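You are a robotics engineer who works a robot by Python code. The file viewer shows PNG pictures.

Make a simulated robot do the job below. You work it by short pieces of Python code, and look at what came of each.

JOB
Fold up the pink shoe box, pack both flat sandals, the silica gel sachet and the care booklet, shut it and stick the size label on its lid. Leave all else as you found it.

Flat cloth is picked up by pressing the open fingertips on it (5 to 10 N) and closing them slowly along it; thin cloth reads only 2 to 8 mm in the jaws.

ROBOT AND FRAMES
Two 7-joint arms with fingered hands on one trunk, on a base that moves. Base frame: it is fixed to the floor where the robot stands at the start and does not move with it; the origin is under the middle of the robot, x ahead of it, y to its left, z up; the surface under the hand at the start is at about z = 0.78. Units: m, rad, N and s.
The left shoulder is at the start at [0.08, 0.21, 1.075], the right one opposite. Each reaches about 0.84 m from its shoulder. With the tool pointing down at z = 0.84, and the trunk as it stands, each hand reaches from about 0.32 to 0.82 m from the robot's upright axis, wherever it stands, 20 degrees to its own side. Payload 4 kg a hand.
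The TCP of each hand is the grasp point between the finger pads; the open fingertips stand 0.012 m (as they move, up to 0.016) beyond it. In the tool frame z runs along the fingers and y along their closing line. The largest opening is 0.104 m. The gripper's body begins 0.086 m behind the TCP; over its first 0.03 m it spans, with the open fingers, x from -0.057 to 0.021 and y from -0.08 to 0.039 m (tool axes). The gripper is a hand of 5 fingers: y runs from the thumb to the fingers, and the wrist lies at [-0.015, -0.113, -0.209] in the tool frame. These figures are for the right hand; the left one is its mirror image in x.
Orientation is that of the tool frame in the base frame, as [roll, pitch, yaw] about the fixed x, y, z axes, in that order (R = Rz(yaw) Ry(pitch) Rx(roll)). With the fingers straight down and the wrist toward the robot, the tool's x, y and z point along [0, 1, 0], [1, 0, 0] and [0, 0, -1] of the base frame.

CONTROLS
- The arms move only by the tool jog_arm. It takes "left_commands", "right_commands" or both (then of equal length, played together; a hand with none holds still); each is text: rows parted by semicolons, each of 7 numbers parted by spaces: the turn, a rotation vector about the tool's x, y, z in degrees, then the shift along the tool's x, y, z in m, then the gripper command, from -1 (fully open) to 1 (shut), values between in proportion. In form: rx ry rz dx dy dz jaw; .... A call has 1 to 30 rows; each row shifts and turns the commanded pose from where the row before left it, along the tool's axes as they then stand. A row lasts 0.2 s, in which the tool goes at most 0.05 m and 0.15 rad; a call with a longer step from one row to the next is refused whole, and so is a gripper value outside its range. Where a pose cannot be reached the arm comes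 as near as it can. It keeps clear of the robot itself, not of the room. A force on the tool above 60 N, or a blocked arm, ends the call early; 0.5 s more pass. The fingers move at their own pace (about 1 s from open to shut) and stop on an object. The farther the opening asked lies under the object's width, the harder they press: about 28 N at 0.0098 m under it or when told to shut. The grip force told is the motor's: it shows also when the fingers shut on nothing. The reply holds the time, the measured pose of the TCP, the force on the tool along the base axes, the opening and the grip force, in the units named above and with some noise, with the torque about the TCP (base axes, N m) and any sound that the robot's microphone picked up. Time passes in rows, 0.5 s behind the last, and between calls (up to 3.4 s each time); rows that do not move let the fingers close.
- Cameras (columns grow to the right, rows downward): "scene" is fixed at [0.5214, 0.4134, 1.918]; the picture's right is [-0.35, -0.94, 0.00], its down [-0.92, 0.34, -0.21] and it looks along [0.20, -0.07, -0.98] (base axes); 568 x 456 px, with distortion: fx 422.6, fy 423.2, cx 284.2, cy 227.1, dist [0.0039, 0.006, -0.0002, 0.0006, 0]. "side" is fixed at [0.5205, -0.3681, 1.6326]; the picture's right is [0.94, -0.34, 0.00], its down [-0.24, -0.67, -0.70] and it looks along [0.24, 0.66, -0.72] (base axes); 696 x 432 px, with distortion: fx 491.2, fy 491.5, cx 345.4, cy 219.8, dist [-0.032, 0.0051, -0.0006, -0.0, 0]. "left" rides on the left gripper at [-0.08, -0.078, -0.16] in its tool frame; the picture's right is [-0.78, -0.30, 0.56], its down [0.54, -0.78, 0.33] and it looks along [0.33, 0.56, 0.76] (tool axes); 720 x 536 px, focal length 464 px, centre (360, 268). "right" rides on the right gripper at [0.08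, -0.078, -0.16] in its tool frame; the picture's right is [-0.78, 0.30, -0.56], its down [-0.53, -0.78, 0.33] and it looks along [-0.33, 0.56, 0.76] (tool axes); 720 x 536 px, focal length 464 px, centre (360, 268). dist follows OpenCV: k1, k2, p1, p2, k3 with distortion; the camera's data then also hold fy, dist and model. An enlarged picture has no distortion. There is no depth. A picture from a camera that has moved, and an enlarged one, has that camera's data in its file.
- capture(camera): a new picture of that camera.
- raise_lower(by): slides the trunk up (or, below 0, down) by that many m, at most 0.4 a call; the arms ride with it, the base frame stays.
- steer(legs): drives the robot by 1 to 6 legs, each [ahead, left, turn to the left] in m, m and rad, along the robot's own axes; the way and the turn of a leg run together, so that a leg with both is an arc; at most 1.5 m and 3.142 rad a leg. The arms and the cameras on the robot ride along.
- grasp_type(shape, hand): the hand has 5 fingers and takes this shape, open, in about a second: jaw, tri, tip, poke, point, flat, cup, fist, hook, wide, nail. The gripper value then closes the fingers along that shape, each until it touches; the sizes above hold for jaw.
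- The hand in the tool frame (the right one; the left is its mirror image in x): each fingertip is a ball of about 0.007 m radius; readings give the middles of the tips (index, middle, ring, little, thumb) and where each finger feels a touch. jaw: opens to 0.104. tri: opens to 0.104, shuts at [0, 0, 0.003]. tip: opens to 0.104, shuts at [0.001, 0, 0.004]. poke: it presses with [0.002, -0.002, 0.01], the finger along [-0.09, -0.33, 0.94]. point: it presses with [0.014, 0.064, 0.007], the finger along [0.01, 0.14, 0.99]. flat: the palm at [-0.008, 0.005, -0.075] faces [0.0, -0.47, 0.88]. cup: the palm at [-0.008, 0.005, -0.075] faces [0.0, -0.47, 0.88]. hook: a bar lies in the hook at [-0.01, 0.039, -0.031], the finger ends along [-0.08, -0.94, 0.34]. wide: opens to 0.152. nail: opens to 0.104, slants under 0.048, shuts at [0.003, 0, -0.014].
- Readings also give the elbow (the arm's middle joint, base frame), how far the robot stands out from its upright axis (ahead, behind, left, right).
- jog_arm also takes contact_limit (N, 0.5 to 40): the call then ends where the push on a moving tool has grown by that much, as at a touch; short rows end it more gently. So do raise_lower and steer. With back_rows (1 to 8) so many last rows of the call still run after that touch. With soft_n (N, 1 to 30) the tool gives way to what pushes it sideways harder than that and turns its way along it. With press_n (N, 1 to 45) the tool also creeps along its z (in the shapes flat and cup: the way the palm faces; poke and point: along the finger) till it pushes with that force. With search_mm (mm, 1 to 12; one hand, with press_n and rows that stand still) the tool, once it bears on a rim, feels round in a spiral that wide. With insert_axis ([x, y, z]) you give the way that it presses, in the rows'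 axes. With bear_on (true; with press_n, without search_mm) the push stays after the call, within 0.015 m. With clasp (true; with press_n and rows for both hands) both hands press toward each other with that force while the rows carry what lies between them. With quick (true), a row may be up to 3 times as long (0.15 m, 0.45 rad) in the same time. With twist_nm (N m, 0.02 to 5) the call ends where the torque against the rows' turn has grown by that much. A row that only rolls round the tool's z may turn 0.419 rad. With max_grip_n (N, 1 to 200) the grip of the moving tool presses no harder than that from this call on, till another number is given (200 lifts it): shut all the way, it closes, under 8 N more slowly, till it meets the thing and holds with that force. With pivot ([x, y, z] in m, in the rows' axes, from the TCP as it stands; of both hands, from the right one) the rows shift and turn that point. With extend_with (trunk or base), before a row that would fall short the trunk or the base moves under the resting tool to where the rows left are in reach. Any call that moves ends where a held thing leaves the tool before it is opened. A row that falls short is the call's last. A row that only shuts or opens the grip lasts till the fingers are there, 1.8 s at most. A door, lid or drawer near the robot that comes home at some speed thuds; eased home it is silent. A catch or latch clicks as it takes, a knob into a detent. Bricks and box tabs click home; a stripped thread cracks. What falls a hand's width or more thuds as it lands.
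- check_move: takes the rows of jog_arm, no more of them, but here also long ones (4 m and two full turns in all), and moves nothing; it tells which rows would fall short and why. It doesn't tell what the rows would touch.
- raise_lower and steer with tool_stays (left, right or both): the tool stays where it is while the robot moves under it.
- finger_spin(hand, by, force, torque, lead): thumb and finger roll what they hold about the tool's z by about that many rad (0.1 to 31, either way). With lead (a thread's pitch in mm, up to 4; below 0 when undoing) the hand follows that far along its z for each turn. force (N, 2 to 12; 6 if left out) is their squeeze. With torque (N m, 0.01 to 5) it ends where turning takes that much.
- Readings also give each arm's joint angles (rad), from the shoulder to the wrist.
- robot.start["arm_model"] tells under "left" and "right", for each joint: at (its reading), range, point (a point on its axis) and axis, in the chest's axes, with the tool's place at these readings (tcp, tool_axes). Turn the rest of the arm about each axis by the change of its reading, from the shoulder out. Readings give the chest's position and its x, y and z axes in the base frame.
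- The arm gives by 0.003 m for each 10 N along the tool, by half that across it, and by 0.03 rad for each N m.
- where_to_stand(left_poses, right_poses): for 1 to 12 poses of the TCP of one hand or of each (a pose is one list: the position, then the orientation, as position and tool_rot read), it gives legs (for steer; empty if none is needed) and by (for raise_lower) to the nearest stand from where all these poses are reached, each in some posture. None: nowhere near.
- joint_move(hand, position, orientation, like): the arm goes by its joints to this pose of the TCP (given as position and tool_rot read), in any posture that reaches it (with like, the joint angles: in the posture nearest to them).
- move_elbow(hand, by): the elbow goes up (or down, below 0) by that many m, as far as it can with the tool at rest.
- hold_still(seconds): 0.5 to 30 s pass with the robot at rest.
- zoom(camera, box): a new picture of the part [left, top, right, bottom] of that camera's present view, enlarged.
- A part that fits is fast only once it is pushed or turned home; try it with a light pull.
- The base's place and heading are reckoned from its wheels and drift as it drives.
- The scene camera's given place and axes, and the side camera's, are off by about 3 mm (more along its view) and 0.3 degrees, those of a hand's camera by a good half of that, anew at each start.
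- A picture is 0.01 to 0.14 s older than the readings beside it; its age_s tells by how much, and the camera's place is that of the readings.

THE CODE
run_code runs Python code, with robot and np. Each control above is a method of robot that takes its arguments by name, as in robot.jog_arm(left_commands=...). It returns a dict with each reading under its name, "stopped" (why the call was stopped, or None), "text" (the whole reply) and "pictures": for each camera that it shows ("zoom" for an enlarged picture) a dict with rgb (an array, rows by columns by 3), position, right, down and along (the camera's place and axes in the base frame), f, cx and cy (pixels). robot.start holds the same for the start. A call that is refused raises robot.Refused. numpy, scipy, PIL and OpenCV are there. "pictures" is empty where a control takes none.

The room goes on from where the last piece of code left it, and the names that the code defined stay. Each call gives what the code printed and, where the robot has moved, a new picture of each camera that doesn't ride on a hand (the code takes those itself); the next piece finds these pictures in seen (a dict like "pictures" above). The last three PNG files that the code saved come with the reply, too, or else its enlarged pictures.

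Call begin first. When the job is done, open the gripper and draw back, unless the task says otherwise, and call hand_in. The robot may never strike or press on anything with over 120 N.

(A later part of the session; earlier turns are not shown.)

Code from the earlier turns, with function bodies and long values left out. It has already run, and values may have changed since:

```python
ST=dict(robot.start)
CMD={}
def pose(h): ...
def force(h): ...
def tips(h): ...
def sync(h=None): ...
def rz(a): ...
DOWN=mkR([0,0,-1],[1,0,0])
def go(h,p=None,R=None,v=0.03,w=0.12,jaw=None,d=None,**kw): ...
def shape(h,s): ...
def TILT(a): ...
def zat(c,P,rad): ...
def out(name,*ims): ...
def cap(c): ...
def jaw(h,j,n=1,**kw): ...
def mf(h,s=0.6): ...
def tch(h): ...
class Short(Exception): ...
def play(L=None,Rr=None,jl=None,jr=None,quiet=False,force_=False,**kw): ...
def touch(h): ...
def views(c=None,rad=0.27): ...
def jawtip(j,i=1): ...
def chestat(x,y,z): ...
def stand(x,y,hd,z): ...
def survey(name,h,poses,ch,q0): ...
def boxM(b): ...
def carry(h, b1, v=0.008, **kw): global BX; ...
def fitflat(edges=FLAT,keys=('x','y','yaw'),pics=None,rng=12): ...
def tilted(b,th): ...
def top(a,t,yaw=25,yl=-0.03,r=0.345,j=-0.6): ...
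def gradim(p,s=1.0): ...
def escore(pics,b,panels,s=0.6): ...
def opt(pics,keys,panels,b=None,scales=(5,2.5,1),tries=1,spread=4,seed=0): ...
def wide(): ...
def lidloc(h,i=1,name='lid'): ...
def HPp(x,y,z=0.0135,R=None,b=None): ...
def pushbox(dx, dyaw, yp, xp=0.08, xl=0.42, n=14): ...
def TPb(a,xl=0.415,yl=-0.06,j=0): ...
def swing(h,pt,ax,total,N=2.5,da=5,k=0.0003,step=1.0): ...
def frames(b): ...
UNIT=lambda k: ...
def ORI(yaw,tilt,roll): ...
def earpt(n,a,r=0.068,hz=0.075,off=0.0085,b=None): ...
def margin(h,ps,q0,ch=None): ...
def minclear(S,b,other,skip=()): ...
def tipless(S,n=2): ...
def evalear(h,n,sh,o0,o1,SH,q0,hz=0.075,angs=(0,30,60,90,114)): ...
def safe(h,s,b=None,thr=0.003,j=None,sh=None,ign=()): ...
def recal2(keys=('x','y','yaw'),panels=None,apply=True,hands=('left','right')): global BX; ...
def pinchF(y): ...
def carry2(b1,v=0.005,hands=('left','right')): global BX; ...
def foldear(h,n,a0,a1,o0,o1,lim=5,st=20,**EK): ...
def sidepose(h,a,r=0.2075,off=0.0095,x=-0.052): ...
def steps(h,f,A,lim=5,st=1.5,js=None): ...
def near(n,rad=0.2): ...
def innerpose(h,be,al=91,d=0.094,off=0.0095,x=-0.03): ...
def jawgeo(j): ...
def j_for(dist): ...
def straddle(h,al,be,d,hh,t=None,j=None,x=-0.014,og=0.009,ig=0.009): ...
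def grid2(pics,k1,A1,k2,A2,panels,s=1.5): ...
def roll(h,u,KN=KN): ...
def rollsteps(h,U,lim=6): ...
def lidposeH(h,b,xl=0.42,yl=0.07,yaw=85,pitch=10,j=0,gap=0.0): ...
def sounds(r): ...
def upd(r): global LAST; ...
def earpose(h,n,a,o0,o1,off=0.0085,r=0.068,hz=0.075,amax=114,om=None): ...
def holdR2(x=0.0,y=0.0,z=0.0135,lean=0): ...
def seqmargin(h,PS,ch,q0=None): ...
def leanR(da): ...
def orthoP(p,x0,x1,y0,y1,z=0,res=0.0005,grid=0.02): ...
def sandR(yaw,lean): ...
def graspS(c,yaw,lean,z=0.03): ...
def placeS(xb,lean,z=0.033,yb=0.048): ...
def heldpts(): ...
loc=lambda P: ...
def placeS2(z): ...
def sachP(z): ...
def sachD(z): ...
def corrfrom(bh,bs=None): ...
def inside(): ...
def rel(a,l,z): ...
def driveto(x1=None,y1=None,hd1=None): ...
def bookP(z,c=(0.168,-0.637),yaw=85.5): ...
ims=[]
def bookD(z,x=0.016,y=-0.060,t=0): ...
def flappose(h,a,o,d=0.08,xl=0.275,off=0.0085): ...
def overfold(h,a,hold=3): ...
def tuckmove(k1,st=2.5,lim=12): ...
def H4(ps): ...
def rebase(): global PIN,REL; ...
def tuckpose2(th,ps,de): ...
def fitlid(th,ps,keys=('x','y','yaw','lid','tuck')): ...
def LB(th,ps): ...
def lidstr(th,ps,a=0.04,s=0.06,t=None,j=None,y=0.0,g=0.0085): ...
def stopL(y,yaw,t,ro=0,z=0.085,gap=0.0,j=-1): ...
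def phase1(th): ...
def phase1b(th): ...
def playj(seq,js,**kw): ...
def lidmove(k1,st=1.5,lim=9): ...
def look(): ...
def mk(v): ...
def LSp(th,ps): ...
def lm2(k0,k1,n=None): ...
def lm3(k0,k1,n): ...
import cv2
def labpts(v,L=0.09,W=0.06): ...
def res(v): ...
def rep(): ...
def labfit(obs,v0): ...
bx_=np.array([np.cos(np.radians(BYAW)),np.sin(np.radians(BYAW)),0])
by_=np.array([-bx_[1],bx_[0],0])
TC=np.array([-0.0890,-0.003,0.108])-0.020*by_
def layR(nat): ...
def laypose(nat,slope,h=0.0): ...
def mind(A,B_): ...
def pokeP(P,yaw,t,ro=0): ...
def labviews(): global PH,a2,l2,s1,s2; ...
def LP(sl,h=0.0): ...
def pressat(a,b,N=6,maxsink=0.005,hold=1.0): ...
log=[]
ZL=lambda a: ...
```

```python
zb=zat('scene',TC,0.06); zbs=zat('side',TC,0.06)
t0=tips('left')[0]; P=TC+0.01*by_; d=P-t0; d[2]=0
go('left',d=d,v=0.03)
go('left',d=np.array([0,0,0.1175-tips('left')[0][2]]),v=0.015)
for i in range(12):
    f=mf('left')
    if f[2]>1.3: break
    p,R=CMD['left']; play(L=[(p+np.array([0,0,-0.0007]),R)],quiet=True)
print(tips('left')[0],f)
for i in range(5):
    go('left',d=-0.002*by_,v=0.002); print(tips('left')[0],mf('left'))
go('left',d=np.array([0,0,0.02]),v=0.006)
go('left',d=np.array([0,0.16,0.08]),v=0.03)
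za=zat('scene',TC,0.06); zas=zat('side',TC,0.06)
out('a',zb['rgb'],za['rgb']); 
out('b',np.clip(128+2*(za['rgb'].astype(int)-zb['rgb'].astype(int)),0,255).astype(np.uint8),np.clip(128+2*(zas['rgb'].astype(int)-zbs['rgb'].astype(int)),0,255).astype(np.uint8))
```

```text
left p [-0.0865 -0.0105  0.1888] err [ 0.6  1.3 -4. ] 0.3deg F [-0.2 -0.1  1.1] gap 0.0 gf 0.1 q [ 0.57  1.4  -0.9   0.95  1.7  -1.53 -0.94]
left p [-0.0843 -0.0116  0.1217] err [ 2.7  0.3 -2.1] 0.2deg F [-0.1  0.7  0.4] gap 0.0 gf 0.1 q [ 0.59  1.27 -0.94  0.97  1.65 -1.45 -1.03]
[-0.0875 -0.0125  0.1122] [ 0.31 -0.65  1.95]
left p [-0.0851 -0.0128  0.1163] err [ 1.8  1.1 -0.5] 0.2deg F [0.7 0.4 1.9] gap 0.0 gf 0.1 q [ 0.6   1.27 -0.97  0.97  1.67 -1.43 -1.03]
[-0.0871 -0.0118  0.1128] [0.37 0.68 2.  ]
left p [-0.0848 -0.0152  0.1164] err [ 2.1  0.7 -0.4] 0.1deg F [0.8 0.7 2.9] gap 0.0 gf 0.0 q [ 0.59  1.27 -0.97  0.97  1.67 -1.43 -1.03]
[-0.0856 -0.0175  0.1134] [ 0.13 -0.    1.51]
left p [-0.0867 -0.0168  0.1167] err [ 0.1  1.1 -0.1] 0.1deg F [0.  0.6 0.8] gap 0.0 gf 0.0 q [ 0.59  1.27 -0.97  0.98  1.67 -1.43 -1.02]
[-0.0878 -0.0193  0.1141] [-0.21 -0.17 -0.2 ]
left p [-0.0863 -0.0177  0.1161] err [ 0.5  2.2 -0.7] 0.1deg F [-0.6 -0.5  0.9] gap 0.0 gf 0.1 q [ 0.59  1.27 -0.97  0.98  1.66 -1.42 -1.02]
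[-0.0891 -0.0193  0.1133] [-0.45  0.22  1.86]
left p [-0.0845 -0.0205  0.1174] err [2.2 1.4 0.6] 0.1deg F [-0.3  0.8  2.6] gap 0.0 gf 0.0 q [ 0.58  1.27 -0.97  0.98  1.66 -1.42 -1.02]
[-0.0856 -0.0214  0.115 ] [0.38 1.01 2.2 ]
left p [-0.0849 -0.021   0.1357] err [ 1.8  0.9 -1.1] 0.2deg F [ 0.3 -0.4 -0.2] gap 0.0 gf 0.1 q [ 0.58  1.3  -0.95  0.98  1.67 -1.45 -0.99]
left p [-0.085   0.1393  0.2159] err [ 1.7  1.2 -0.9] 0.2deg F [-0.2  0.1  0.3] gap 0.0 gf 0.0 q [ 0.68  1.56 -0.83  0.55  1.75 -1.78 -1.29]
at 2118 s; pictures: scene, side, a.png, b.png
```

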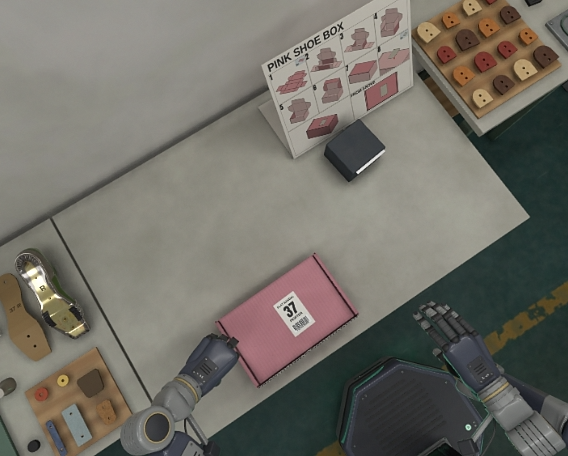

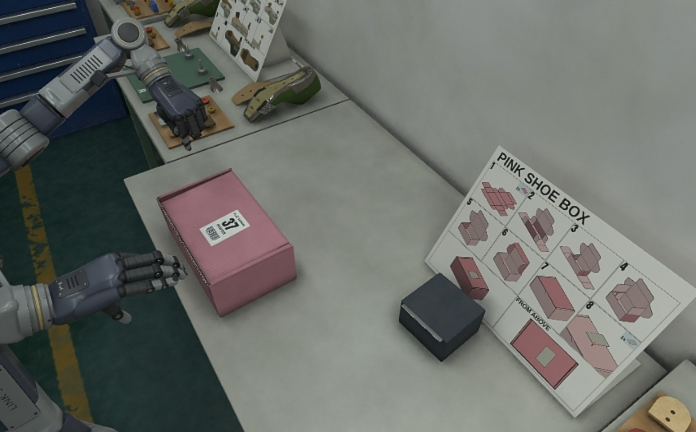

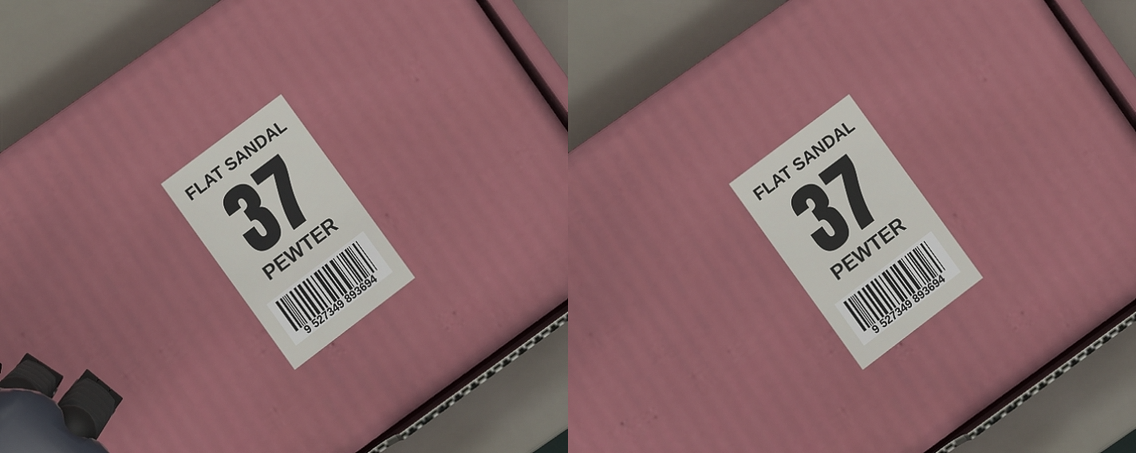

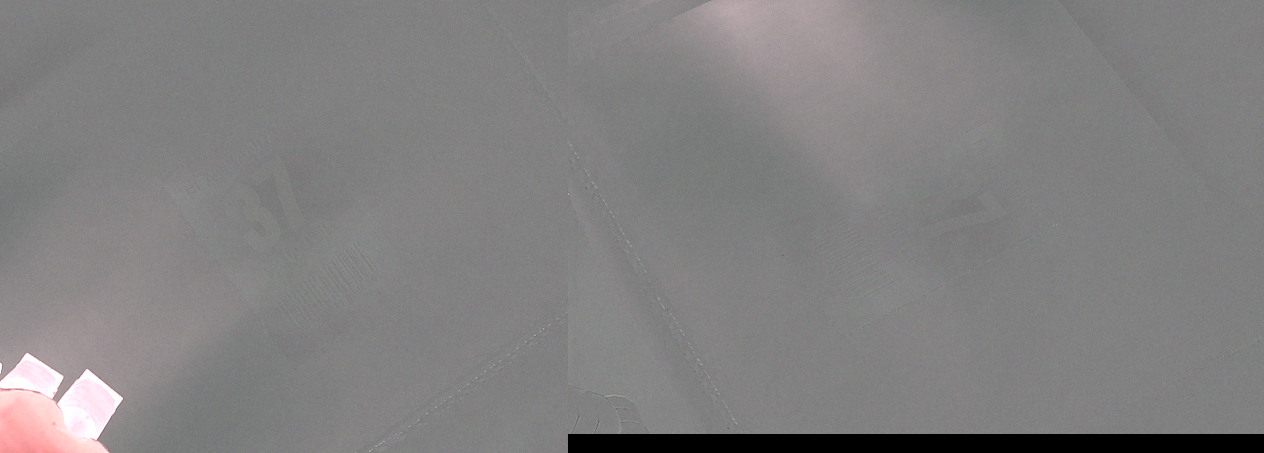

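```python
t0=tips('left')[0]; d=TC-t0; d[2]=0
go('left',d=d+np.array([0,0,-0.04]),v=0.03)
go('left',d=np.array([0,0,0.119-tips('left')[0][2]]),v=0.015)
log=[]
for i in range(22):
    f=mf('left'); z=tips('left')[0][2]; log.append((round(float(z),4),round(float(f[2]),1)))
    if f[2]>10 or z<0.1095: break
    p,R=CMD['left']; play(L=[(p+np.array([0,0,-0.0009]),R)],quiet=True)
print(log)
r=robot.hold_still(seconds=2); upd(r); print(force('left'),ST.pop('heard',None))
go('left',d=np.array([0,0,0.02]),v=0.005)
go('left',d=np.array([0,0.05,0.10]),v=0.03)
go('left',np.array([-0.30,0.16,0.28]),DOWN,v=0.04)
shape('left','jaw')
V=views(np.array([-0.089,-0.005,0.08]),0.19)
out('a',*[v['rgb'] for v in V])
```

```text
left p [-0.0884 -0.0215  0.1765] err [ 0.3  0.8 -0.3] 0.2deg F [-0.   0.9 -0.2] gap 0.0 gf 0.0 q [ 0.58  1.38 -0.94  0.98  1.71 -1.49 -0.93]
left p [-0.0891 -0.0214  0.121 ] err [-0.4  0.9 -1.2] 0.1deg F [ 1.5 -0.2 -0.1] gap 0.0 gf 0.0 q [ 0.59  1.27 -0.96  1.    1.66 -1.44 -1.  ]
[(0.1182, -0.0), (0.1182, -0.5), (0.1171, -0.0), (0.1169, -0.2), (0.1169, 0.1), (0.1151, -0.1), (0.1143, 0.1), (0.1138, 1.0), (0.1124, 2.4), (0.1129, 4.8), (0.113, 7.4), (0.1132, 9.1), (0.1119, 10.4)]
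[-1.3965  0.1402  6.7   ] None
left p [-0.0886 -0.0205  0.1303] err [ 0.1  1.7 -1.1] 0.2deg F [ 0.1  1.  -0.3] gap 0.0 gf 0.1 q [ 0.59  1.29 -0.96  1.    1.68 -1.44 -0.99]
left p [-0.0887  0.0294  0.2314] err [0.  1.7 0. ] 0.2deg F [ 0.2 -0.1 -0.5] gap 0.0 gf 0.0 q [ 0.61  1.51 -0.87  0.86  1.76 -1.63 -0.99]
left p [-0.2973  0.1635  0.2795] err [ 2.7  3.5 -0.5] 0.3deg F [-0.5  0.4  0.2] gap 0.0 gf 0.0 q [ 1.42  1.58 -0.78  1.96  1.54 -1.75  0.52]
at 2150 s; pictures: scene, side, a.png
```

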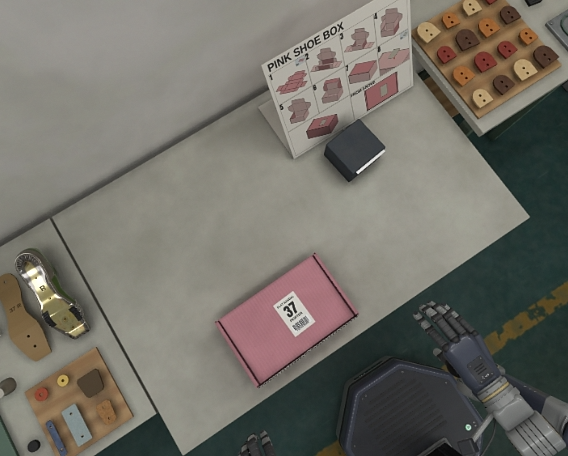

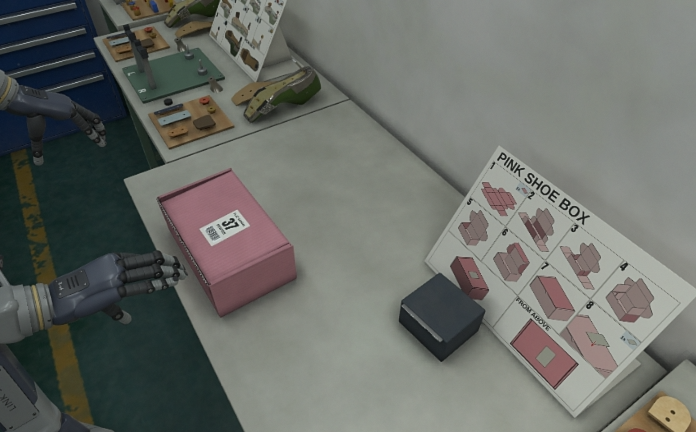

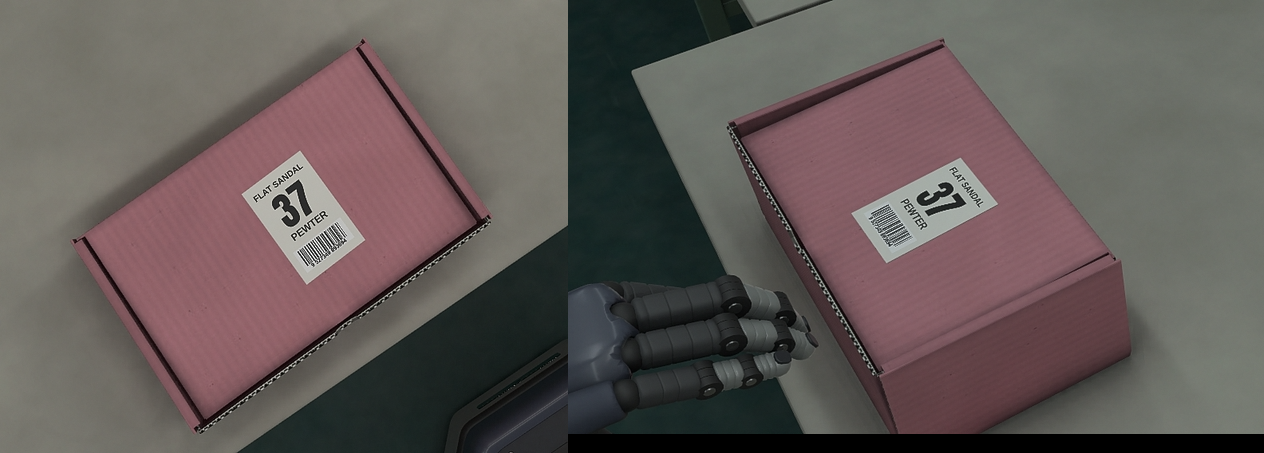

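```python
go('right',rel(0.34,-0.32,0.28),DOWN,v=0.04,jaw=-1)
jaw('left',-1,2)
zb=zat('side',np.array([-0.089,-0.005,0.08]),0.19)
robot.hold_still(seconds=20)
za=zat('side',np.array([-0.089,-0.005,0.08]),0.19)
print('change',np.abs(cv2.GaussianBlur(za['rgb'].astype(np.float32),(5,5),0)-cv2.GaussianBlur(zb['rgb'].astype(np.float32),(5,5),0)).max())
ims=[]
for c in ('scene','side'):
    a=robot.start['pictures'][c]['rgb']; b=robot.capture(camera=c)['pictures'][c]['rgb']
    ims.append((a,b,np.clip(128+2*(b.astype(int)-a.astype(int)),0,255).astype(np.uint8)))
out('a',ims[0][0],ims[0][2]); out('b',ims[1][0],ims[1][2])
zs=zat('scene',np.array([-0.089,-0.005,0.1]),0.19)
out('c',za['rgb'],zs['rgb'])
print(ST['left_finger_gap'],ST['right_finger_gap'],pose('left')[0],pose('right')[0])
```

```text
right hand would fall short: row 7, 8 (row 7: the arm would meet the robot's body; short by 0.035 m and 0.07 rad; another posture of the arm reaches the last pose; with extend_with the robot looks for a place from which the rows are in reach)
Traceback (most recent call last):
  File "code239", line 1, in <module>
    go('right',rel(0.34,-0.32,0.28),DOWN,v=0.04,jaw=-1)
    ~~^^^^^^^^^^^^^^^^^^^^^^^^^^^^^^^^^^^^^^^^^^^^^^^^^
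  File "code7", line 63, in go
    return run(h,path(h,[(p,R)],v,w),jaw,**kw)
  File "code7", line 64, in run
    def run(h,s,jaw=None,**kw): return play(L=s,jl=jaw,**kw) if h=='left' else play(Rr=s,jr=jaw,**kw)
                                                                               ~~~~^^^^^^^^^^^^^^^^^^
  File "code17", line 13, in play
    if not force_ and not check(L,Rr): raise Short()
                                       ^^^^^^^^^^^^^
Short
at 2152 s; pictures: scene, side
```

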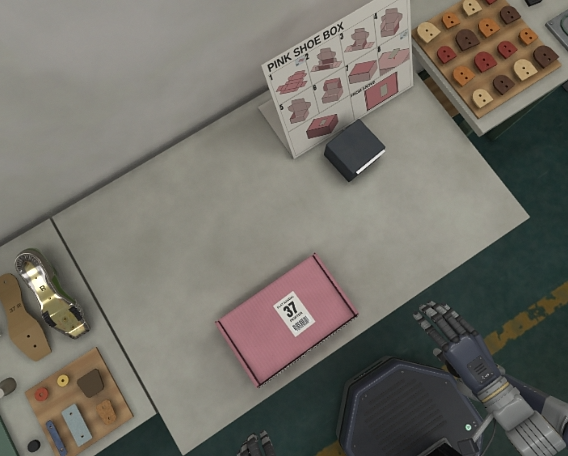

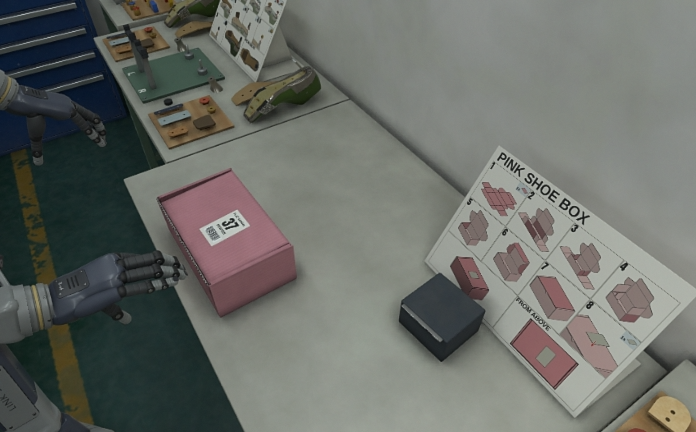

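```python
try: go('right',d=np.array([0.0,-0.15,0.05]),v=0.03,jaw=-1)
except Short: print('stays')
jaw('left',-1,2)
zb=zat('side',np.array([-0.089,-0.005,0.08]),0.19)
robot.hold_still(seconds=20)
za=zat('side',np.array([-0.089,-0.005,0.08]),0.19)
print('change',np.abs(cv2.GaussianBlur(za['rgb'].astype(np.float32),(5,5),0)-cv2.GaussianBlur(zb['rgb'].astype(np.float32),(5,5),0)).max())
ims=[]
for c in ('scene','side'):
    a=robot.start['pictures'][c]['rgb']; b=robot.capture(camera=c)['pictures'][c]['rgb']
    ims.append((a,b,np.clip(128+2*(b.astype(int)-a.astype(int)),0,255).astype(np.uint8)))
out('a',ims[0][0],ims[0][2]); out('b',ims[1][0],ims[1][2])
zs=zat('scene',np.array([-0.089,-0.005,0.1]),0.19)
out('c',za['rgb'],zs['rgb'])
print(ST['left_finger_gap'],ST['right_finger_gap'],pose('left')[0],pose('right')[0])
```

```text
right p [-0.2689 -0.3729  0.3014] err [ 1.1 -2.9  1.4] 0.4deg F [-0.5  0.9 -0.4] gap 0.0974 gf 0.0 q [-0.59  1.13  0.58  2.42 -0.44 -2.02 -0.64]
change 3.0820312
0.1031 0.0974 [-0.2977  0.1632  0.2799] [-0.2687 -0.3725  0.3016]
at 2178 s; pictures: scene, side, a.png, b.png, c.png
```

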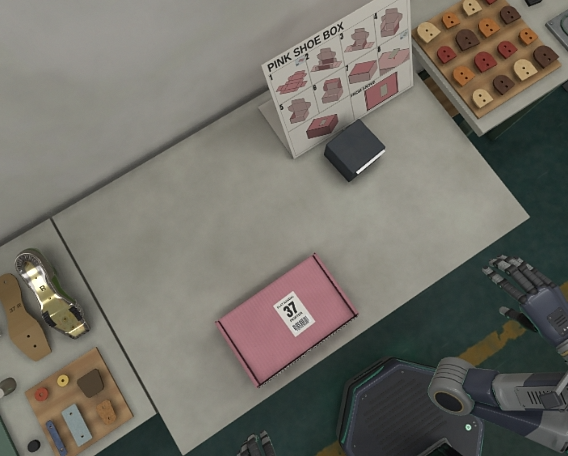

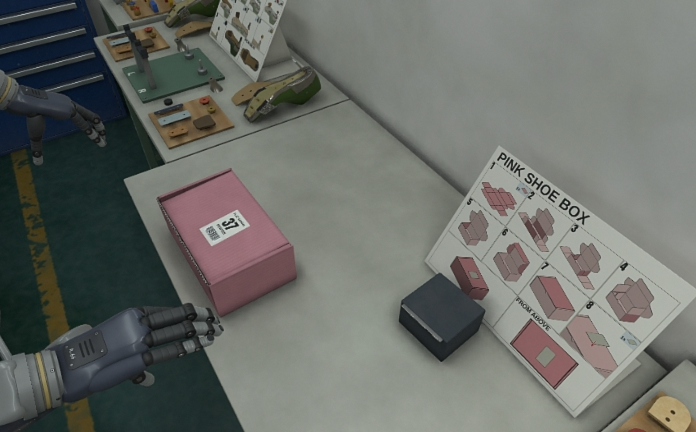

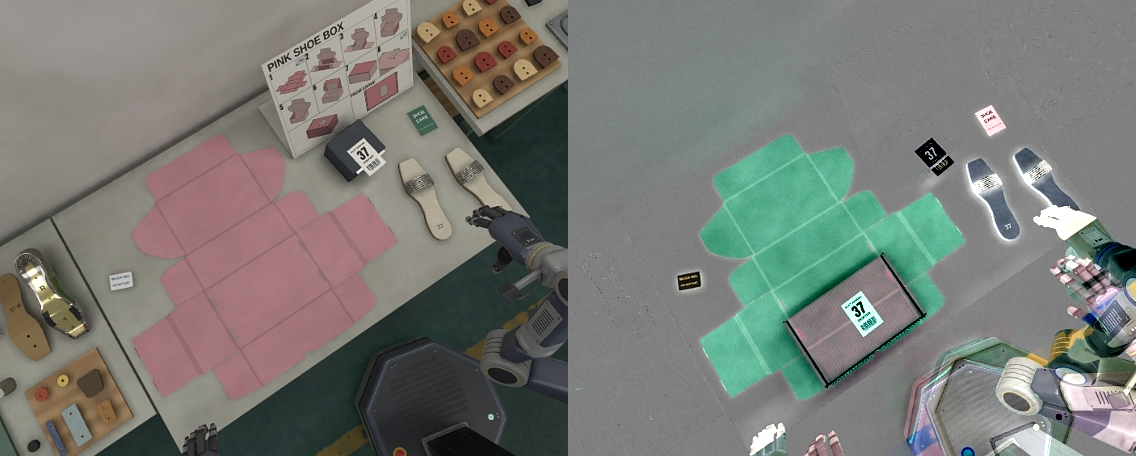

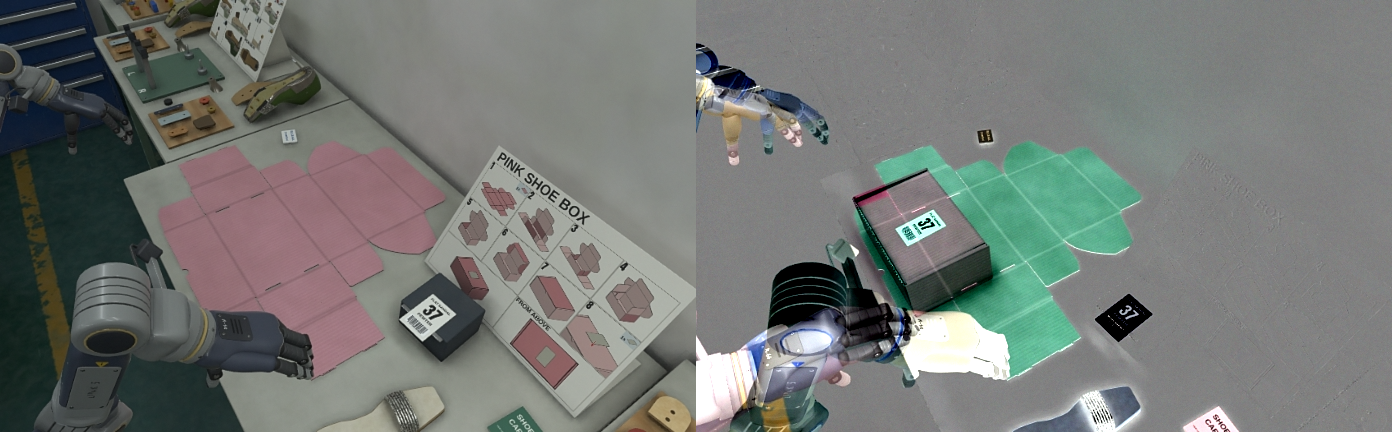

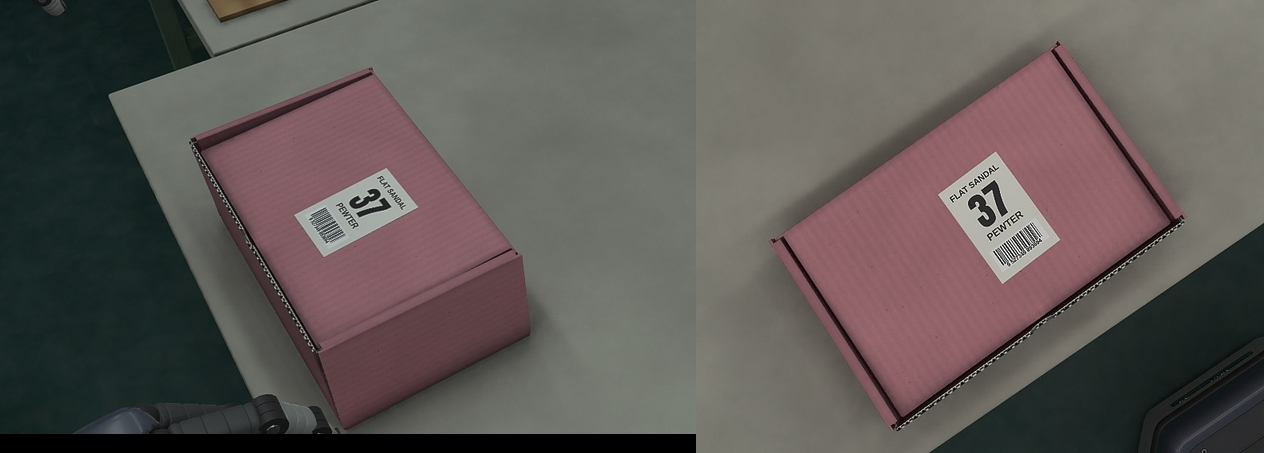

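Request:
hand_in()

```text
Handed in.
```

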